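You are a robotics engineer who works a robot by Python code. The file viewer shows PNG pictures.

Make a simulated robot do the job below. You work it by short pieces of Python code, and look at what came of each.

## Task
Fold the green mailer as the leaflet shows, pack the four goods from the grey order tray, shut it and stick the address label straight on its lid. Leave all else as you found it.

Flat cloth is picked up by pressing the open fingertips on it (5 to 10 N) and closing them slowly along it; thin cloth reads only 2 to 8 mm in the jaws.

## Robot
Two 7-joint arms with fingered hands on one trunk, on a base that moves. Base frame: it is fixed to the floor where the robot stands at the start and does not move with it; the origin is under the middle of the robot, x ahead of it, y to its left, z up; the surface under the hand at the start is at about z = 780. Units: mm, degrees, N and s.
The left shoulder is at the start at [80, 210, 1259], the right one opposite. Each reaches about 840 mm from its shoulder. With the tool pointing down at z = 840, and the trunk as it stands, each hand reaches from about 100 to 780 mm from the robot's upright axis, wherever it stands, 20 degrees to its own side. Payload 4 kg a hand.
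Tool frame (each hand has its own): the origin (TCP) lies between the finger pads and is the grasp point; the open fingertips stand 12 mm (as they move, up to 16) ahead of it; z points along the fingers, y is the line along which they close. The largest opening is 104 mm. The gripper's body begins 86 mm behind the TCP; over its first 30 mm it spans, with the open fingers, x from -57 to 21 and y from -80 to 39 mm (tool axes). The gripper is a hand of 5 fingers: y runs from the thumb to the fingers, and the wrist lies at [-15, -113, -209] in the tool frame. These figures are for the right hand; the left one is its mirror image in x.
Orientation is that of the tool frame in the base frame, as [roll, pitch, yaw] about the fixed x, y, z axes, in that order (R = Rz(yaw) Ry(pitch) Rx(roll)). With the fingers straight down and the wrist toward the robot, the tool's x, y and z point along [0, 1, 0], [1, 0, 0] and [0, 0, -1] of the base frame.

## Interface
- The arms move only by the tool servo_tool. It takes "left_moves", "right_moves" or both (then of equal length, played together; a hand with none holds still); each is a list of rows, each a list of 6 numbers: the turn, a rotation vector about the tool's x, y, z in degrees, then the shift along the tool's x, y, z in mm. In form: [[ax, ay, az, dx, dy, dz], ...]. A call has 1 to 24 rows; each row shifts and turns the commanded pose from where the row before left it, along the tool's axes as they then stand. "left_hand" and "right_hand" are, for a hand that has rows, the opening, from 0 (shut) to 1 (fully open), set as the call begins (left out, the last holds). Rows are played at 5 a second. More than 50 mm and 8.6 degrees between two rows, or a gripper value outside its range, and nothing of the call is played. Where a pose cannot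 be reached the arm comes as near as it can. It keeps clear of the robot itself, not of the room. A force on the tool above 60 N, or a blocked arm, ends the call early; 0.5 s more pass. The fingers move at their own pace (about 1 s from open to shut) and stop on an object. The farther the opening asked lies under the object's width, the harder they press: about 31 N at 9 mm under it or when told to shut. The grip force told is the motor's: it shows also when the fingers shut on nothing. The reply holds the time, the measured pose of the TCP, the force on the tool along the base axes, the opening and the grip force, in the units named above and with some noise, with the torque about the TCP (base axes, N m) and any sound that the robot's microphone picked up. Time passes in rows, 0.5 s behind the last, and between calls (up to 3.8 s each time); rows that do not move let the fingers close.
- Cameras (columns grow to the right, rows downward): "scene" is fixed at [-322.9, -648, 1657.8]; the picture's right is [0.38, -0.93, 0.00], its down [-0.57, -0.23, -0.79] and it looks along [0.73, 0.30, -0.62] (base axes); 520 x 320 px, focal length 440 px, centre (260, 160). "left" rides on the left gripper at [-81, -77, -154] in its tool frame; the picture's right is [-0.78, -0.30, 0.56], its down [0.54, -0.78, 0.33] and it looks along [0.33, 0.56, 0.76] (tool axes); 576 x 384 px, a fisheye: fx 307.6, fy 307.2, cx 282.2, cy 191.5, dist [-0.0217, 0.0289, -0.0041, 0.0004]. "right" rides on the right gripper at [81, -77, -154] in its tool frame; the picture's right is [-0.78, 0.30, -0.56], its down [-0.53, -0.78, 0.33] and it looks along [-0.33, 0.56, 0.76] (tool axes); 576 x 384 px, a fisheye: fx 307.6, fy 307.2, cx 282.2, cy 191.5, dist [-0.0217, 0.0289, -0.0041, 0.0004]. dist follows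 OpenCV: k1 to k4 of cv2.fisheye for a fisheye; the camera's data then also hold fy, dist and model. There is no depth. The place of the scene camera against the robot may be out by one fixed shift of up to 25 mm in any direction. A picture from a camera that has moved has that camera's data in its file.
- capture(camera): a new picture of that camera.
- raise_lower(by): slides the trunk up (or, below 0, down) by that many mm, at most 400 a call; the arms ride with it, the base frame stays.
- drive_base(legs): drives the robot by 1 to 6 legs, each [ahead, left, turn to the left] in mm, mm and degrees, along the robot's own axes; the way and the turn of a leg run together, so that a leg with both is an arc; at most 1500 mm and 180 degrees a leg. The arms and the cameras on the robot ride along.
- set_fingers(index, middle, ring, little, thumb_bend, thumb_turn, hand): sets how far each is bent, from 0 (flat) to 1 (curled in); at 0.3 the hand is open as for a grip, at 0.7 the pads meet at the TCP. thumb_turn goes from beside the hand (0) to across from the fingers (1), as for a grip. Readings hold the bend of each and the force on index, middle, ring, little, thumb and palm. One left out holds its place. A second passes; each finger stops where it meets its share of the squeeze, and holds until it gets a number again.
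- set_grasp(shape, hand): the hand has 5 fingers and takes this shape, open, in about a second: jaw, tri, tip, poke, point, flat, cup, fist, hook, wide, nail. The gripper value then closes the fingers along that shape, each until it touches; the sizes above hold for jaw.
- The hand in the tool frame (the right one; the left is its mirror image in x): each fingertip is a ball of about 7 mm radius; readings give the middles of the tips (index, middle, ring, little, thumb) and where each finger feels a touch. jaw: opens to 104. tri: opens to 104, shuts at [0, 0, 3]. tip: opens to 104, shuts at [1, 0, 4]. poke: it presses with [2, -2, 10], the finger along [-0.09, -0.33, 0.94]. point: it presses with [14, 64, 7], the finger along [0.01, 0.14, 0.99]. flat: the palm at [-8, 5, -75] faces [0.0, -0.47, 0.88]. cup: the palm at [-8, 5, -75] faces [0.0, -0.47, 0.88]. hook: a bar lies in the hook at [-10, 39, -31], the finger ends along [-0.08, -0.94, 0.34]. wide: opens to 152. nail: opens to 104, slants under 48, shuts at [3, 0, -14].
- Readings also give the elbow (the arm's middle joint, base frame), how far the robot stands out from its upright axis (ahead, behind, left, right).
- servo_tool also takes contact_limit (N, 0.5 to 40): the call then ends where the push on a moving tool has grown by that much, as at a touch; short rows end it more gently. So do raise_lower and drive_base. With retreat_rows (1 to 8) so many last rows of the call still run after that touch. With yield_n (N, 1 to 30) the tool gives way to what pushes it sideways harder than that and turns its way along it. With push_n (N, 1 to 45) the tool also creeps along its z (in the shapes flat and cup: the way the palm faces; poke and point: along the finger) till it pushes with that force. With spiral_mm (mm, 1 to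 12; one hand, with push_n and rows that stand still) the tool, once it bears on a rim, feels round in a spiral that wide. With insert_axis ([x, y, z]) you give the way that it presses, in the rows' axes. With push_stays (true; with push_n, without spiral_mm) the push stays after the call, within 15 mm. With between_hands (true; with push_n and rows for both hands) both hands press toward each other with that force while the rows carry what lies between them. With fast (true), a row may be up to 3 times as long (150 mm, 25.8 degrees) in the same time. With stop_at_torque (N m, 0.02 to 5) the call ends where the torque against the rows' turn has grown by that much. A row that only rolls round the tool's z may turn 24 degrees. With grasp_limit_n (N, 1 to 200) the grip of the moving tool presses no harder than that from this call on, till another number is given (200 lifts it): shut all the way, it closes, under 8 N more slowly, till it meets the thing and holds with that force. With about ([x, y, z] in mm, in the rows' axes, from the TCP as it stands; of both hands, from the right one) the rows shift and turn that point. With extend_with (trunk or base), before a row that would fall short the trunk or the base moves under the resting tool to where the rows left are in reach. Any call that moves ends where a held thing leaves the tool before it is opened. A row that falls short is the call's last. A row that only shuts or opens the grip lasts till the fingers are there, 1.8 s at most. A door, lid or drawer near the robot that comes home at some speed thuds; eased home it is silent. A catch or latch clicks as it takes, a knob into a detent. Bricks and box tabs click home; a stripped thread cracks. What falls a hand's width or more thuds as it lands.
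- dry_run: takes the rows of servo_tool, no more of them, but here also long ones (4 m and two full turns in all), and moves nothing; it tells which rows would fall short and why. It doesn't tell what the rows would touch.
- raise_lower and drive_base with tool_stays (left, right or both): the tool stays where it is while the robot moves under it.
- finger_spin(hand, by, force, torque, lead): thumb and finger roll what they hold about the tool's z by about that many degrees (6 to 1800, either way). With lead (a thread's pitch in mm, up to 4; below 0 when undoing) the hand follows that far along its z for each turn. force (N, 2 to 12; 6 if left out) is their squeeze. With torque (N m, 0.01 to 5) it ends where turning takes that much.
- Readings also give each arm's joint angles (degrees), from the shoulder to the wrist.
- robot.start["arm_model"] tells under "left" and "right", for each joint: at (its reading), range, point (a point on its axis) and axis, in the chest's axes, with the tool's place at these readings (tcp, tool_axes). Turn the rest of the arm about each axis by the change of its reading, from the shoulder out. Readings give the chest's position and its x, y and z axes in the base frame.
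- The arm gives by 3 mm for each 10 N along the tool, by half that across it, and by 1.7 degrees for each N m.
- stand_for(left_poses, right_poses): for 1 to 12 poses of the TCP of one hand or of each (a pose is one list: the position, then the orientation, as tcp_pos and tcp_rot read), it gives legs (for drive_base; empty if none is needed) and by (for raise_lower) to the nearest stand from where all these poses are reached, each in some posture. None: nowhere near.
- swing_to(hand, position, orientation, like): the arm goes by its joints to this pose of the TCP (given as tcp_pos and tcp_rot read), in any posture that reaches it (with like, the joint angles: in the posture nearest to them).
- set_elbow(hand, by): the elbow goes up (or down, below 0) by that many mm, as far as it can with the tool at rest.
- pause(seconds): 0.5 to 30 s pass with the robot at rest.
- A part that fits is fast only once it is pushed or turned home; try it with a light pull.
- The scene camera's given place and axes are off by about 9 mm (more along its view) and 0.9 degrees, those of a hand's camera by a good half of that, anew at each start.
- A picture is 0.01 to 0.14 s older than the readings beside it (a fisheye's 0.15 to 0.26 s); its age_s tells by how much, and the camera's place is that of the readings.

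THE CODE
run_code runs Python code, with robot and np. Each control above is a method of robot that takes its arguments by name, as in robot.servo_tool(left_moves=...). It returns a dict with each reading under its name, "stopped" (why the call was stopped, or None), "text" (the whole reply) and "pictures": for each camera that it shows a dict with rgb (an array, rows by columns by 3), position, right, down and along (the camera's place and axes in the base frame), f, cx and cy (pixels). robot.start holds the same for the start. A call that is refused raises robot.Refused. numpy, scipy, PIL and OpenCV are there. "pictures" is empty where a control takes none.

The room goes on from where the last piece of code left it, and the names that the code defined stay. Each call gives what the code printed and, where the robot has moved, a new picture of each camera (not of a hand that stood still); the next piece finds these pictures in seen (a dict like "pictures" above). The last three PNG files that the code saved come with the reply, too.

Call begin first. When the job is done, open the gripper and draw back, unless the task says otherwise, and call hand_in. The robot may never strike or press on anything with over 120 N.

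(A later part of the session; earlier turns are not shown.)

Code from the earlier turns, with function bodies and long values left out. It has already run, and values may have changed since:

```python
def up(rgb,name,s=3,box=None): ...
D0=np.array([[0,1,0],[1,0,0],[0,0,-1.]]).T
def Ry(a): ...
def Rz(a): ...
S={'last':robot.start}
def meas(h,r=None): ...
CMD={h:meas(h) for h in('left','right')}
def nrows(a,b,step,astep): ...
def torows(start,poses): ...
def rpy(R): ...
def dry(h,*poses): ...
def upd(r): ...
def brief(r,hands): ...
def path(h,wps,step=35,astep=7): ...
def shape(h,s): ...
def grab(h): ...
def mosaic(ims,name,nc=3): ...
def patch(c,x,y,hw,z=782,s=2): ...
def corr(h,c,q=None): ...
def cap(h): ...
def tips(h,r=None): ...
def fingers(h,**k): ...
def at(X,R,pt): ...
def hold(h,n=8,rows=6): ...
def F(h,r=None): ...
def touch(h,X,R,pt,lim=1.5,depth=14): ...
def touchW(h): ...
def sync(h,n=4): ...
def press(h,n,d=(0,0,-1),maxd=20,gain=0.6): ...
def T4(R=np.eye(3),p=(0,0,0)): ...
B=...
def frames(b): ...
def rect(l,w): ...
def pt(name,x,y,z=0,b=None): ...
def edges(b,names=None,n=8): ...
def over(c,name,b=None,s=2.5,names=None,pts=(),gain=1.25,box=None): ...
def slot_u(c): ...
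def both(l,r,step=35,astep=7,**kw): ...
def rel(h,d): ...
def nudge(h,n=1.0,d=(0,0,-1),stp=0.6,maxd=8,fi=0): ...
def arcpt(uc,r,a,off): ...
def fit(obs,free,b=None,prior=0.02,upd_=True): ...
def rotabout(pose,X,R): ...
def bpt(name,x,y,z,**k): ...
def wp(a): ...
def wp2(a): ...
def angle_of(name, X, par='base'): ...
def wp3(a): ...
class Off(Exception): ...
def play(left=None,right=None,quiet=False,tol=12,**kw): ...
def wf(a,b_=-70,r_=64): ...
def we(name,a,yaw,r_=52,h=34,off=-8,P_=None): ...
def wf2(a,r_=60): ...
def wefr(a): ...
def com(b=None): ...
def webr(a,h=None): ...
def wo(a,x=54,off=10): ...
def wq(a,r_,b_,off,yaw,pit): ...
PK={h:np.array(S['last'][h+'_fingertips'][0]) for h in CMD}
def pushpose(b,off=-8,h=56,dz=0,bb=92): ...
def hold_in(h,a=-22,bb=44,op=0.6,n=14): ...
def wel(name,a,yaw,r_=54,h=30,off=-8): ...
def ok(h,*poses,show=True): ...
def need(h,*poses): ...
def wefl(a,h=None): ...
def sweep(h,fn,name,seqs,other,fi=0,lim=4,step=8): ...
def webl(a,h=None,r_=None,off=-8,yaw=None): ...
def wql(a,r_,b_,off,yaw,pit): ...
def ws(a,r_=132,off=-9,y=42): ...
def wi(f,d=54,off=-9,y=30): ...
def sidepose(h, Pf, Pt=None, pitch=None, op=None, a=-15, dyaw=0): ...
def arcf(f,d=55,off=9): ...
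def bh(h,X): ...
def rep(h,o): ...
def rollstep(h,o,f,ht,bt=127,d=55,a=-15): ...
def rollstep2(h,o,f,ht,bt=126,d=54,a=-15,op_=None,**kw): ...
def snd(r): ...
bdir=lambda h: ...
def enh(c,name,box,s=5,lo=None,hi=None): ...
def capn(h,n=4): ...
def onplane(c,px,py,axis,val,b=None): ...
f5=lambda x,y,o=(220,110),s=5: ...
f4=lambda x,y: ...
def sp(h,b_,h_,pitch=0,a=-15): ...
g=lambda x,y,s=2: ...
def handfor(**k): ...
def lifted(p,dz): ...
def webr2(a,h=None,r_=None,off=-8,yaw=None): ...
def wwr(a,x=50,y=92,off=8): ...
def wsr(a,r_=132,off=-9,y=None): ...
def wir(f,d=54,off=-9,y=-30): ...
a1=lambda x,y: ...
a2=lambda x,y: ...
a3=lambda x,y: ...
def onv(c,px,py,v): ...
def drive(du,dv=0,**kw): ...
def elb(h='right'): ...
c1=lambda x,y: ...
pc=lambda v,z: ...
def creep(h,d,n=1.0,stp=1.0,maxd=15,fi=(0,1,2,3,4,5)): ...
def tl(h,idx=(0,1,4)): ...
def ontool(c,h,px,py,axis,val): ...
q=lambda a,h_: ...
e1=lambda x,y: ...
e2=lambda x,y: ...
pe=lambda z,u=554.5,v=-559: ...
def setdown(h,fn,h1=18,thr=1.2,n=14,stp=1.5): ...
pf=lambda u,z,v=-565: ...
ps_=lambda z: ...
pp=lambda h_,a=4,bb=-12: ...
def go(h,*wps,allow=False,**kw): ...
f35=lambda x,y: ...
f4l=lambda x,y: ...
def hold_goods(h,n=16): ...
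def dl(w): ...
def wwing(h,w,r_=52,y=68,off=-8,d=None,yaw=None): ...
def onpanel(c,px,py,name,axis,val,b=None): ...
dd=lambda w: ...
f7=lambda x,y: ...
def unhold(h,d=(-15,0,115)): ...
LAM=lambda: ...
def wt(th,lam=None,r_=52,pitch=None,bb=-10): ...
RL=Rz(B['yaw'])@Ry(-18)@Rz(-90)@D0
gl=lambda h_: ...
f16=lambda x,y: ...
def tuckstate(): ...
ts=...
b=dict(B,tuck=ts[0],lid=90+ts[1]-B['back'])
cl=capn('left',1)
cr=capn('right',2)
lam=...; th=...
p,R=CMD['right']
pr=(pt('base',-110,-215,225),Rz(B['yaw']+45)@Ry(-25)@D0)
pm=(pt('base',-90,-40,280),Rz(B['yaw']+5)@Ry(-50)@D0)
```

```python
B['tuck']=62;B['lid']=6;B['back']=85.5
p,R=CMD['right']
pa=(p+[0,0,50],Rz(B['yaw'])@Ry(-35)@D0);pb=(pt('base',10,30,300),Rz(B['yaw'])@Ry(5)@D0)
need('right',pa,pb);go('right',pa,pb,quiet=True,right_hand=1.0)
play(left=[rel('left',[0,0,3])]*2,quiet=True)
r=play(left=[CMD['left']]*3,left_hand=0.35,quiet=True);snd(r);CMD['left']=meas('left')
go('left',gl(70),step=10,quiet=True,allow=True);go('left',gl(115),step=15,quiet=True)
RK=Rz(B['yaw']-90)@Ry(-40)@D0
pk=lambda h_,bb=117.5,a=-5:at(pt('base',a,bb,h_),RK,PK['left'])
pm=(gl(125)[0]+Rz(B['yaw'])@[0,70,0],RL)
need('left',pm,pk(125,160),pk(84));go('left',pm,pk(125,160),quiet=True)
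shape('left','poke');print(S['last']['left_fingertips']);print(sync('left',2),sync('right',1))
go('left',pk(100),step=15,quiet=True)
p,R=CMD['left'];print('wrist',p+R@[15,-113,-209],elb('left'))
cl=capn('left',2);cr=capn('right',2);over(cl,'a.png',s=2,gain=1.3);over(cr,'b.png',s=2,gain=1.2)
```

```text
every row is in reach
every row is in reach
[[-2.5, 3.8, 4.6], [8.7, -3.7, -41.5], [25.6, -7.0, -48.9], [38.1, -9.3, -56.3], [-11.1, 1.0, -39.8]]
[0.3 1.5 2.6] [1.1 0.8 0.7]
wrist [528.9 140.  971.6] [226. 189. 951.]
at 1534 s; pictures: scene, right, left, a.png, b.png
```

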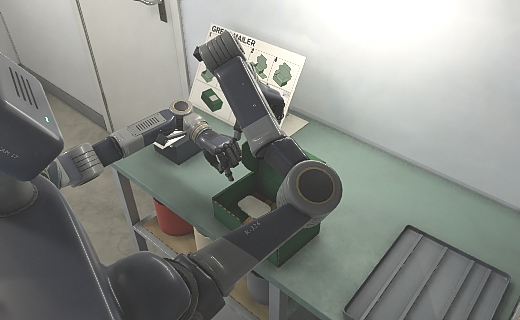

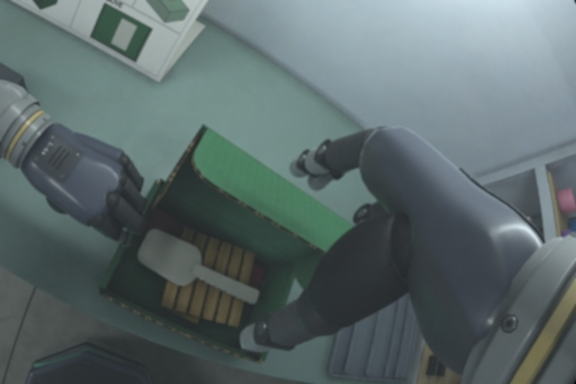

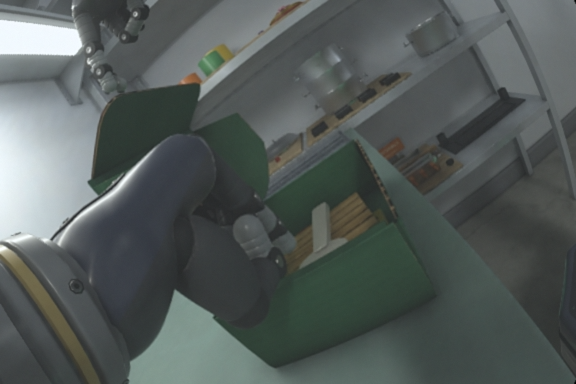

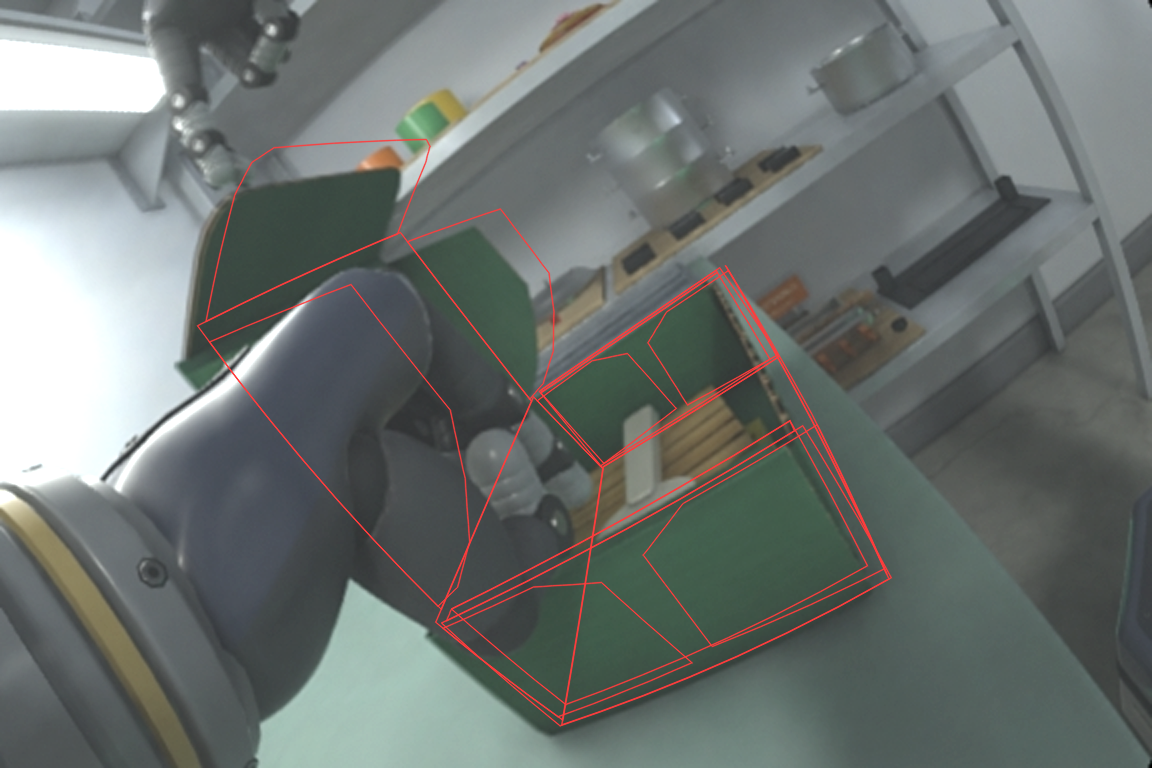

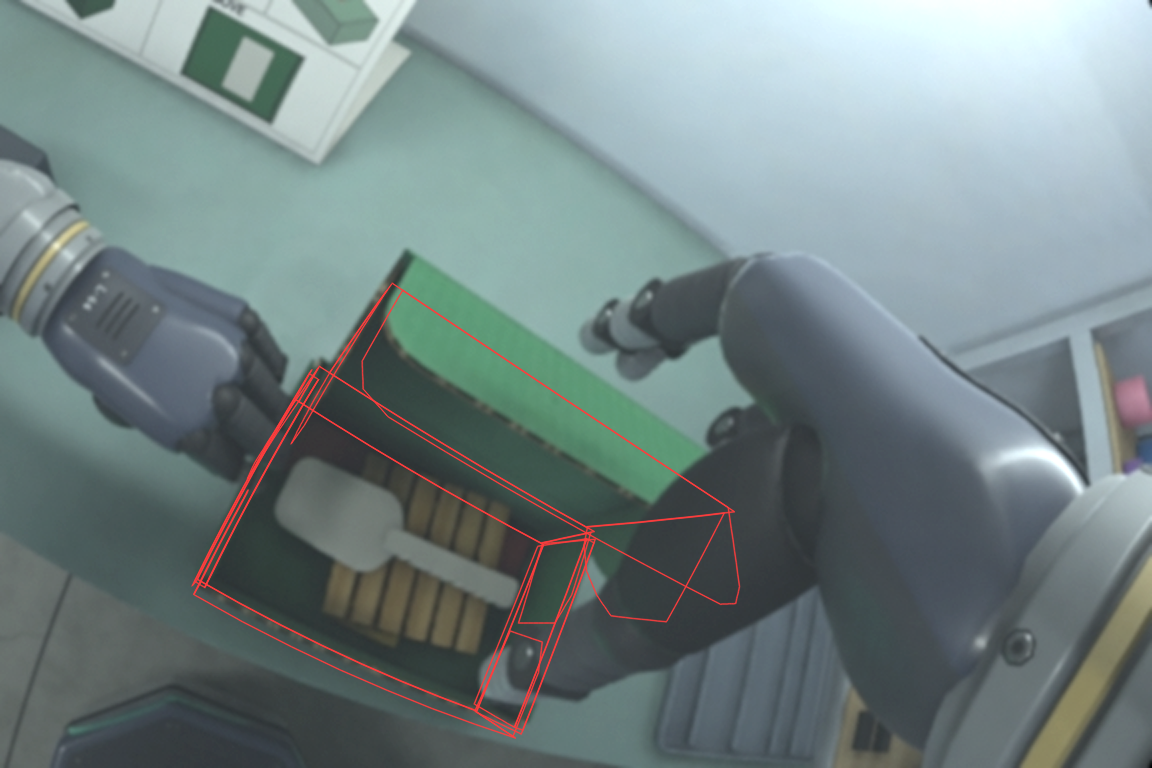

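```python
obs=[(cl,'base',-77,118.7,*g(872,590)),(cl,'base',77,118.7,*g(552,735)),(cl,'sl',76,77,*g(797,447)),(cl,'sl',76,-77,*g(428,633)),(cl,'lid',149,107.5,*g(177,366)),(cl,'lid',149,-107.5,*g(381,260)),(cl,'front',76,114.5,*g(712,275)),(cl,'wr',65,119,*g(473,228)),
(cr,'sl',76,77,*g(203,580)),(cr,'lid',149,107.5,*g(407,250)),(cr,'sl',76,-77,*g(315,360)),(cr,'sr',76,-77,*g(523,727))]
b=fit(obs,['u','v','yaw','z','lid'],upd_=False);over(cl,'a.png',b=b,s=2,gain=1.3);over(cr,'b.png',b=b,s=2,gain=1.3)
```

```text
{'u': 497.8, 'v': -200.7, 'yaw': -3.8, 'z': 778.3, 'lid': 0.7} res [ 2.  0. -0.  0. -5. -2.  4.  1. -0. -0. -1. -1.  1.  2.  0. -1. -1. -2.  1. -0.  0.  1.  2. -4.]
at 1534 s; pictures: a.png, b.png
```

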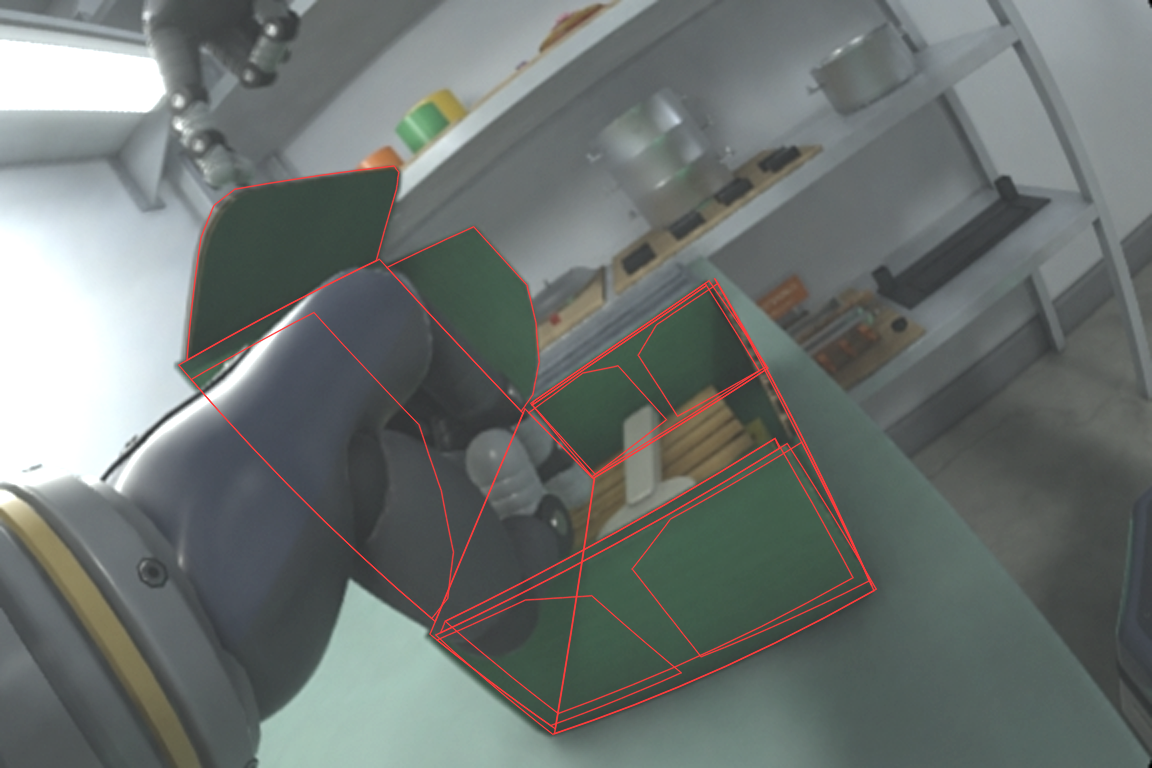

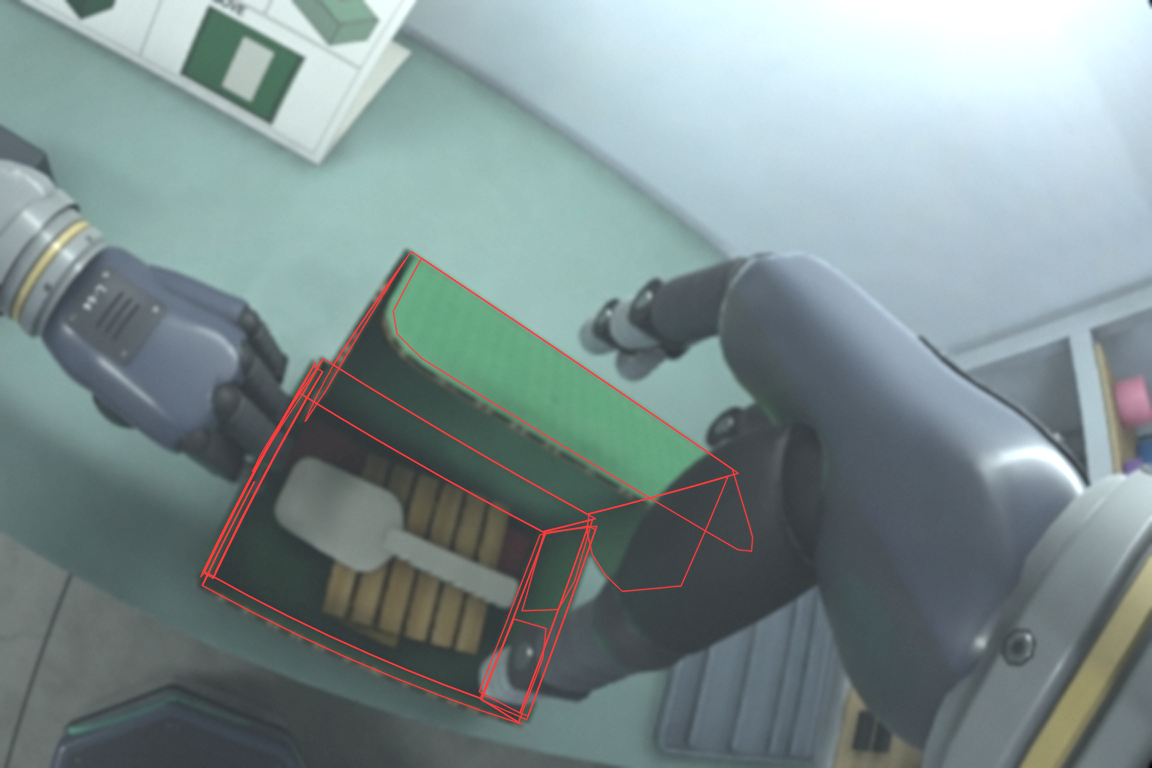

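```python
B.update(u=497.3,v=-200.2,yaw=-3.9,lid=0.7)
RK=Rz(B['yaw']-90)@Ry(-40)@D0;PKL=np.array([-2.5,3.8,4.6])
pk=lambda h_,bb=117.5,a=-5:at(pt('base',a,bb,h_),RK,PKL)
go('left',pk(92),step=5,quiet=True)
creep('left',[0,0,-1],1.5,1.2,14);print([bh('left',x) for x in touchW('left') if x],bh('left',tips('left')[0]))
press('left',14,maxd=16);snd(S['last']);print([bh('left',x) for x in touchW('left') if x],bh('left',tips('left')[0]))
cl=capn('left',2);cr=capn('right',2);over(cl,'a.png',s=1.6,gain=1.3);over(cr,'b.png',s=6,gain=1.6,b=False,box=(60,140,220,310))
```

```text
creep 9.6 [2.1, 0.0, 0.1, 0.0, 0.0, 0.0] [[500.0, -79.9, 858.6], None, None, None, None] [-0.2 -0.2  0.8]
[[-5.5, 120.2, 76.6]] [-5.5, 120.9, 81.9]
press left 9.6 [-0.3  4.5 13.9] [14.2, 0.1, 0.0, 0.1, 0.1, 0.1]
[[-6.4, 117.5, 75.0]] [-5.6, 119.2, 79.0]
at 1548 s; pictures: scene, left, a.png, b.png
```

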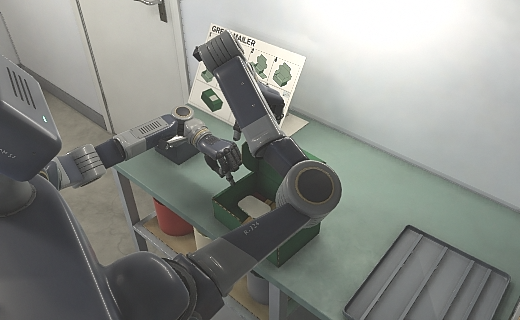

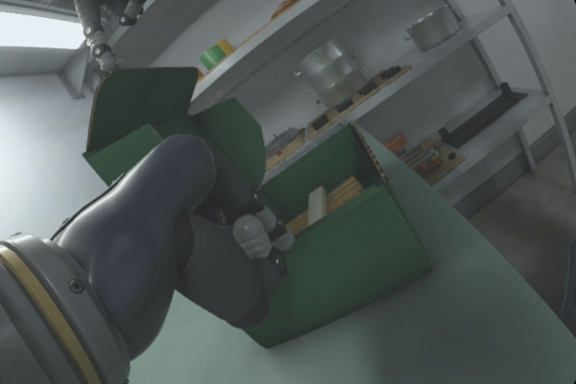

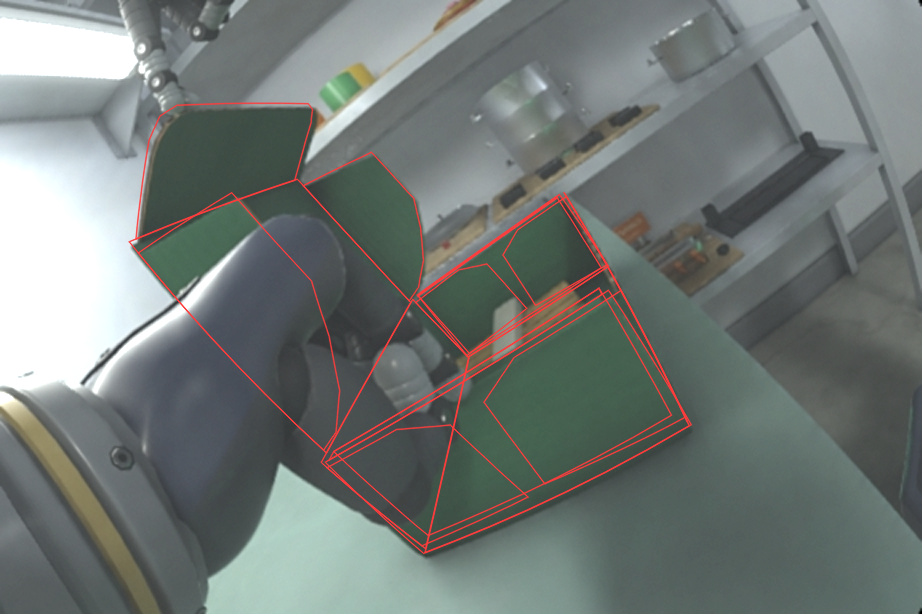

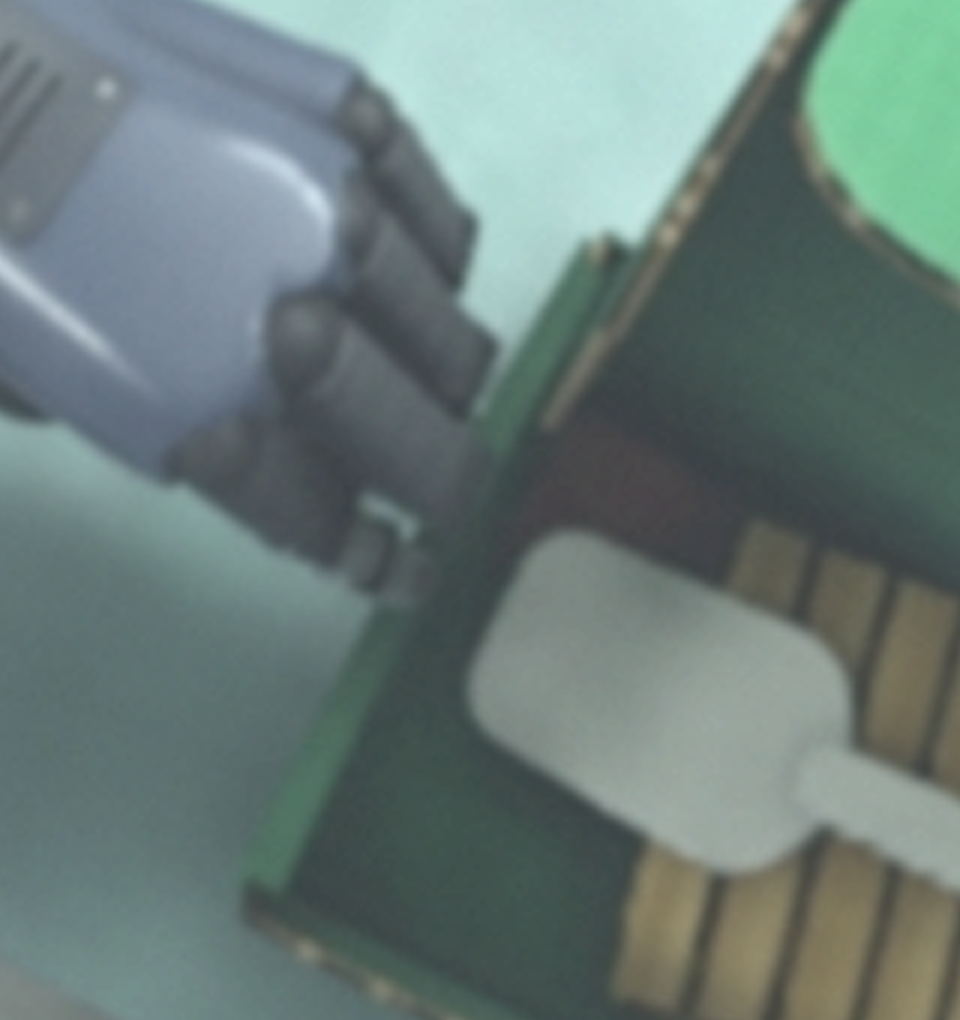

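```python
play(left=[rel('left',bdir('left')*1.2)]*2,quiet=True);print(F('left'))
def lidp(eps,x,n,back):
    e=np.radians(eps);H=np.array([76+76*np.cos(np.radians(back)),76*np.sin(np.radians(back))])
    return H+x*np.array([-np.cos(e),np.sin(e)])+n*np.array([np.sin(e),np.cos(e)])
def strad(Pf,pitch,op,bb=35):
    return at(pt('base',Pf[0],bb,Pf[1]),Rz(B['yaw'])@Ry(pitch)@D0,[0,7+52*op,3.5])
def wl_(eps,n=8.3,op=1.0): return strad(lidp(eps,127,n,np.interp(eps,[75,90],[89,85.5])),min(8,eps-36),op)
s0=wl_(94,n=20);sA=(s0[0]+[0,0,70],s0[1])
need('right',sA,s0,*[wl_(e) for e in (80,60,45,30)])
go('right',sA,quiet=True);r=go('right',s0,step=10,quiet=True,contact_limit=2.5)
for seq in [[93,88],[82],[76],[70],[64],[58],[52]]:
    go('right',*[wl_(e) for e in seq],step=6,astep=3,quiet=True);print(seq[-1],end='');r=rep('right','left');snd(r)
    if sum(r['right_finger forces'])>4.5 or F('left')[2]<8: break
b=dict(B,back=89,lid=180-seq[-1]-89)
cl=capn('left',2);cr=capn('right',2);over(cl,'a.png',b=b,s=1.6,gain=1.3);over(cr,'b.png',b=b,s=2,gain=1.3)
```

```text
[-1.1  4.3 14.1]
every row is in reach
88 ff [0.8, 0.0, 0.0, 0.1, 0.0, 0.1] w 96.3 touch [[76.4, -43.2, 223.9], None, None, None, None] F [ 0.8 -0.4 -0.4] [-0.2  3.8 12. ]
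82 ff [1.4, 0.0, 0.1, 0.0, 0.1, 0.0] w 94.7 touch [[55.9, -42.0, 198.8], None, None, None, None] F [2.3 0.6 0.3] [-0.6  3.2 12.7]
76 ff [1.3, 0.1, 0.0, 0.0, 0.0, 0.0] w 95.0 touch [[39.2, -43.2, 198.0], None, None, None, None] F [ 1.1 -0.5  0.1] [-1.   3.7 12.8]
70 ff [1.8, 0.1, 0.1, 0.1, 0.0, 0.0] w 95.2 touch [[29.6, -41.9, 194.6], None, None, None, None] F [ 2.4 -1.1  0.2] [-1.1  4.  11.8]
64 ff [1.5, 0.0, 0.0, 0.0, 0.0, 0.0] w 94.5 touch [[17.0, -42.1, 191.3], None, None, None, None] F [ 1.4  0.6 -0.3] [-1.1  3.3 12.5]
58 ff [1.4, 0.1, 0.0, 0.0, 0.0, 0.0] w 95.0 touch [[7.9, -43.5, 185.0], None, None, None, None] F [ 1.6 -0.2  0.2] [-0.3  3.3 12.5]
52 ff [1.7, 0.1, 0.1, 0.0, 0.0, 0.1] w 95.2 touch [[-4.0, -41.9, 177.0], None, None, None, None] F [ 0.7 -1.   2. ] [-1.5  3.9 12.6]
at 1569 s; pictures: scene, right, a.png, b.png
```

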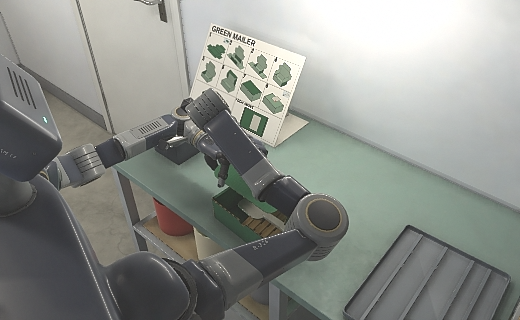

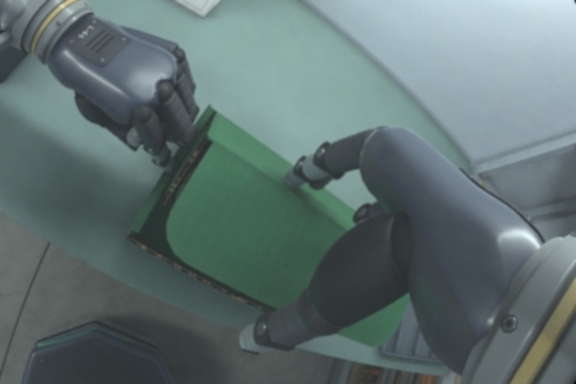

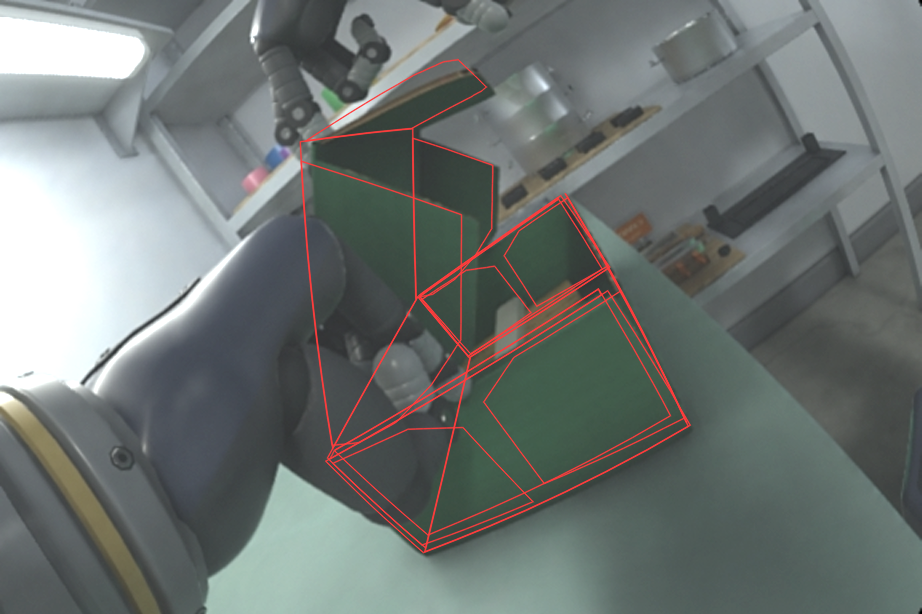

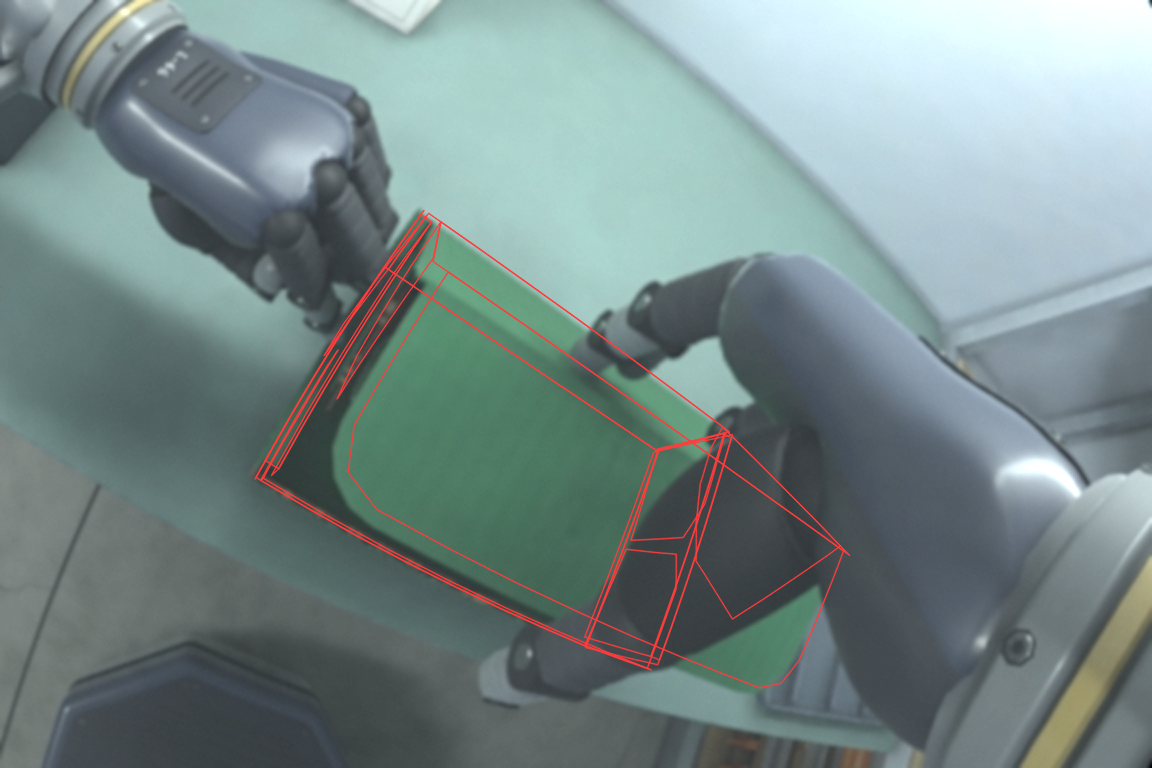

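```python
for seq in [[46],[40],[34]]:
    go('right',*[wl_(e) for e in seq],step=6,astep=3,quiet=True);print(seq[-1],end='');r=rep('right','left');snd(r)
    if sum(r['right_finger forces'])>4.5 or F('left')[2]<8: break
press('left',17,maxd=5)
b=dict(B,back=89,lid=180-seq[-1]+3-89)
cl=capn('left',2);cr=capn('right',2);over(cl,'a.png',b=b,s=3,gain=1.3,box=(150,0,480,360));over(cr,'b.png',b=b,s=2,gain=1.3)
```

```text
46 ff [1.6, 0.0, 0.0, 0.0, 0.0, 0.1] w 95.4 touch [[-15.4, -41.9, 168.2], None, None, None, None] F [0.8 0.4 0.7] [ 0.6  3.5 12.8]
40 ff [1.2, 0.0, 0.0, 0.0, 0.1, 0.0] w 95.2 touch [[-25.4, -43.4, 157.9], None, None, None, None] F [ 1.1 -0.7  0.9] [ 0.3  4.2 12.1]
34 ff [1.1, 0.0, 0.0, 0.0, 0.0, 0.0] w 94.3 touch [[-30.7, -41.2, 148.7], None, None, None, None] F [ 0.3 -0.1  0.9] [-0.5  4.9 12.2]
press left 2.9 [-0.9  5.9 17.3] [17.7, 0.1, 0.1, 0.1, 0.1, 0.1]
at 1579 s; pictures: scene, right, a.png, b.png
```

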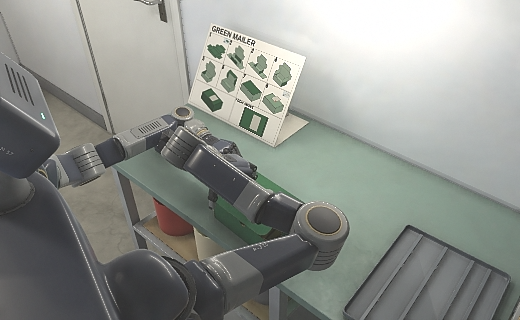

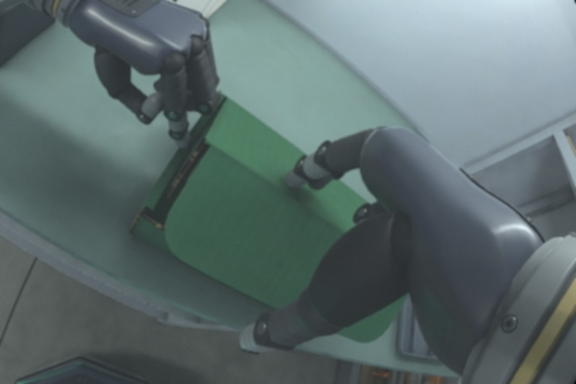

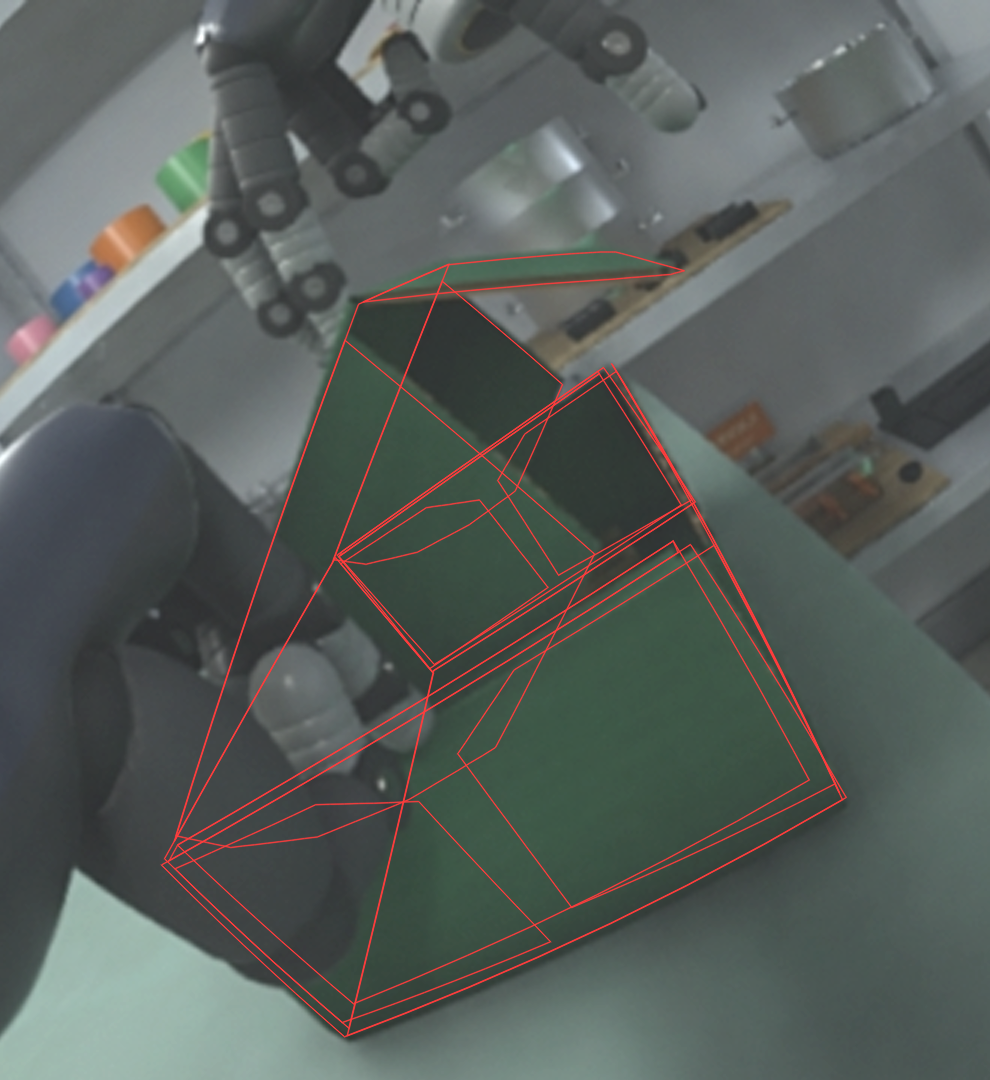

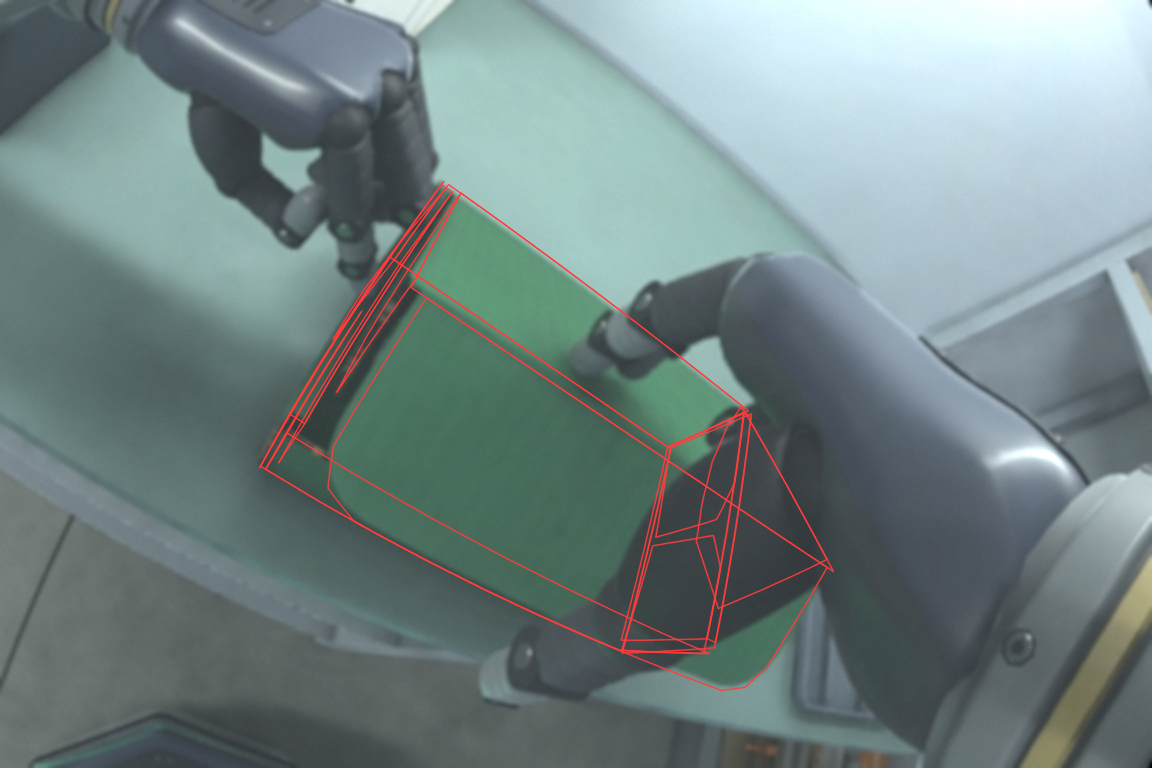

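```python
print({k:(round(float(v),1)) for k,v in B.items()})
cl=capn('left');cr=capn('right');cs=cap('scene')
up(cl['rgb'],'a.png',2);up(cr['rgb'],'b.png',2);up(cs['rgb'],'c.png',2.2)
print(CMD['right'][0],CMD['left'][0]);print([bh('right',x) for x in tips('right')]);rep('right','left')
```

```text
{'u': 497.3, 'v': -200.2, 'yaw': -3.9, 'z': 782.0, 'pitch': 0.0, 'roll': 0.0, 'front': 86.1, 'back': 85.5, 'lid': 0.7, 'tuck': 62.0, 'wl': 90.5, 'wr': 88.0, 'efl': 90.2, 'efr': 90.0, 'ebl': 86.5, 'ebr': 87.0, 'sl': 90.0, 'sr': 90.0, 'il': 180.0, 'ir': 180.0}
[ 417.5 -159.7  937.3] [503.3 -75.8 853. ]
[[-29.7, -40.9, 153.0], [-20.4, -24.3, 154.0], [-88.1, -9.1, 210.2], [-89.7, 3.1, 217.4], [-138.3, -34.0, 153.1]]
 ff [0.9, 0.0, 0.1, 0.0, 0.1, 0.0] w 95.1 touch [[-31.0, -40.8, 148.8], None, None, None, None] F [ 0.8 -0.4  0.7] [-0.2  3.  17.6]
at 1584 s; pictures: scene, a.png, b.png, c.png
```

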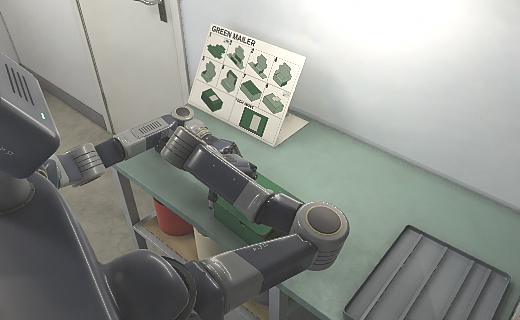

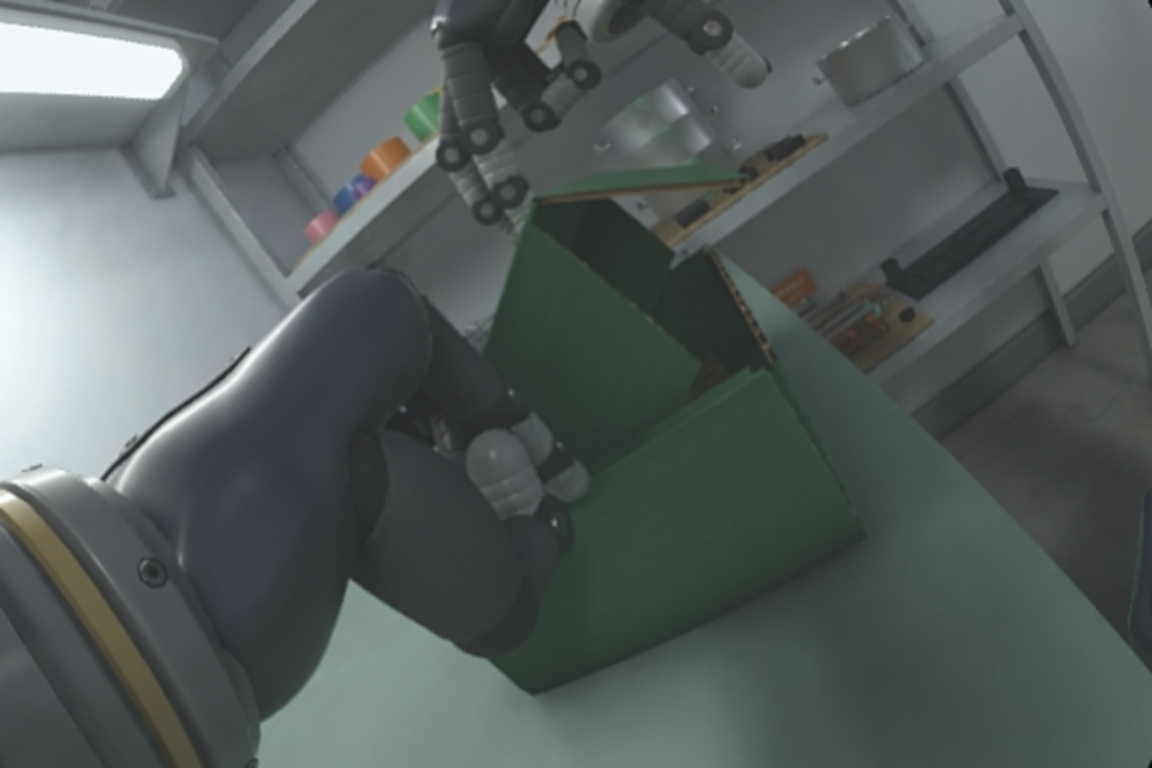

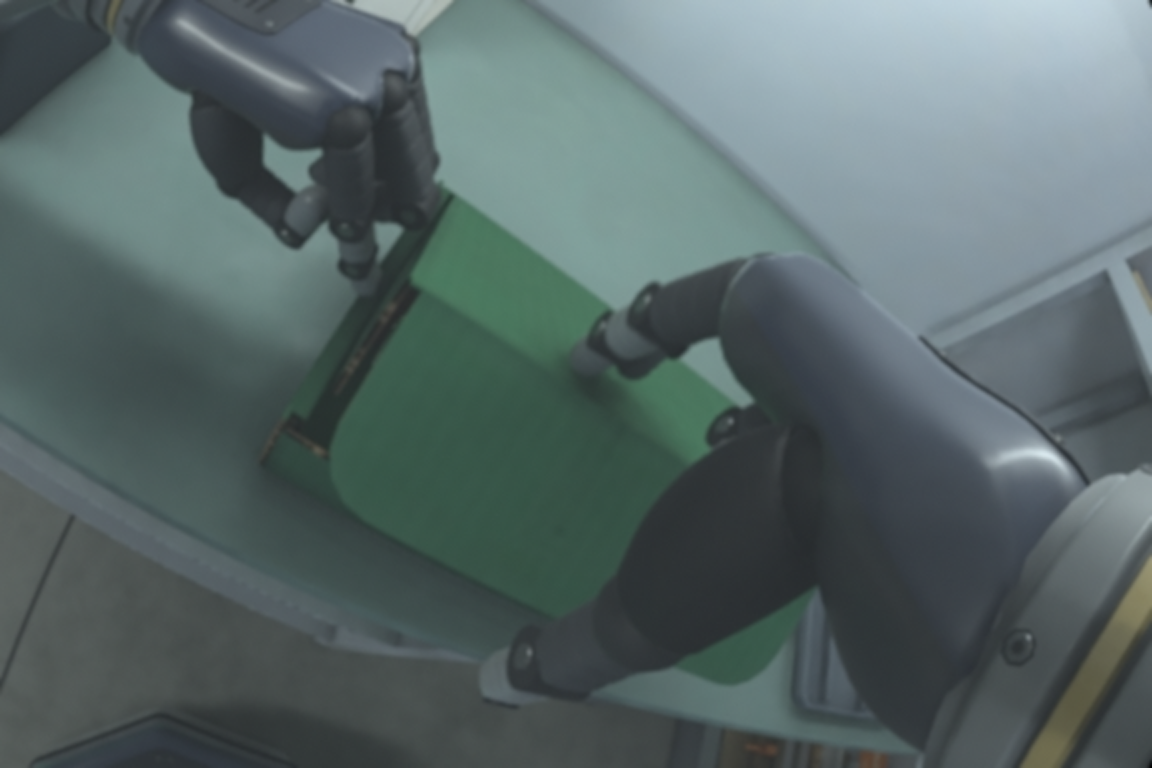

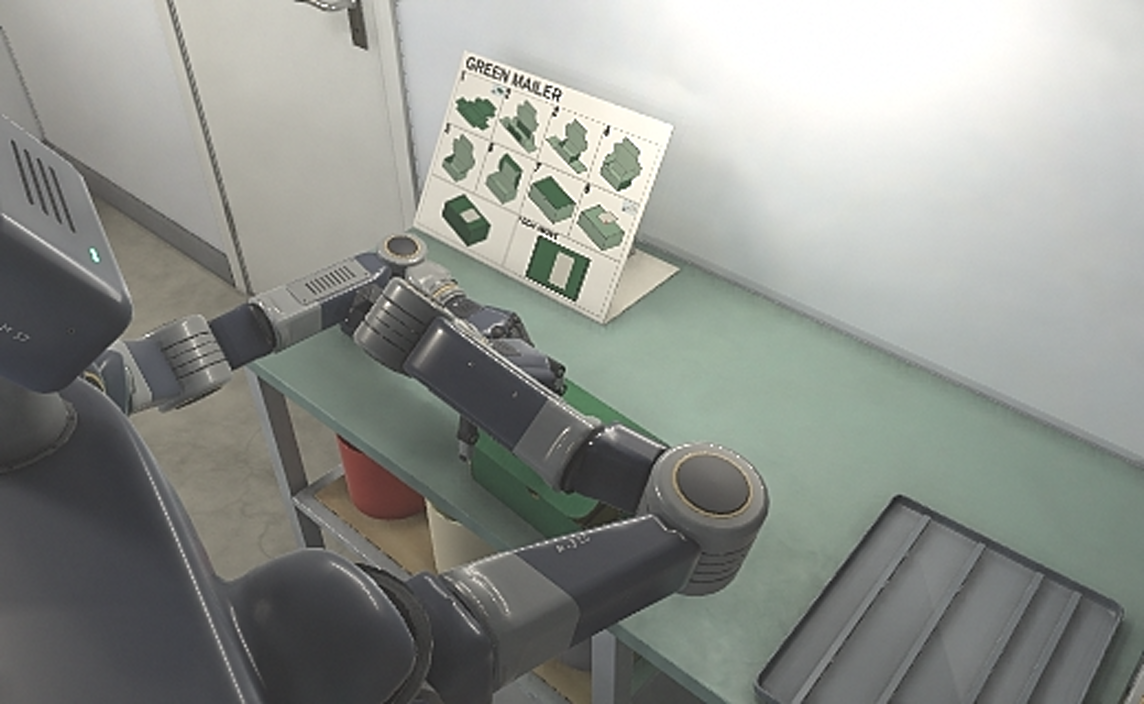

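View /tmp

```text
4.0K	/tmp
```

```python
B.update(back=89,lid=60,tuck=62)
print(onplane(cl,*g(535,200),1,106.5),onplane(cl,*g(743,180),1,80),onplane(cl,*g(743,180),1,90),onplane(cl,*g(700,366),1,106.5))
print(onplane(cr,*g(413,283),1,106.5),onplane(cr,*g(453,195),1,106.5))
over(cl,'a.png',s=4,box=(200,60,450,300),gain=1.5);over(cr,'b.png',s=2.5)
```

```text
[-50.  106.5 154.2] [-106.3   80.   119.4] [-105.3   90.   120.6] [-59.9 106.5  82.1]
[-47.3 106.5 150.7] [157.1 106.5  -4.5]
at 1584 s; pictures: a.png, b.png
```

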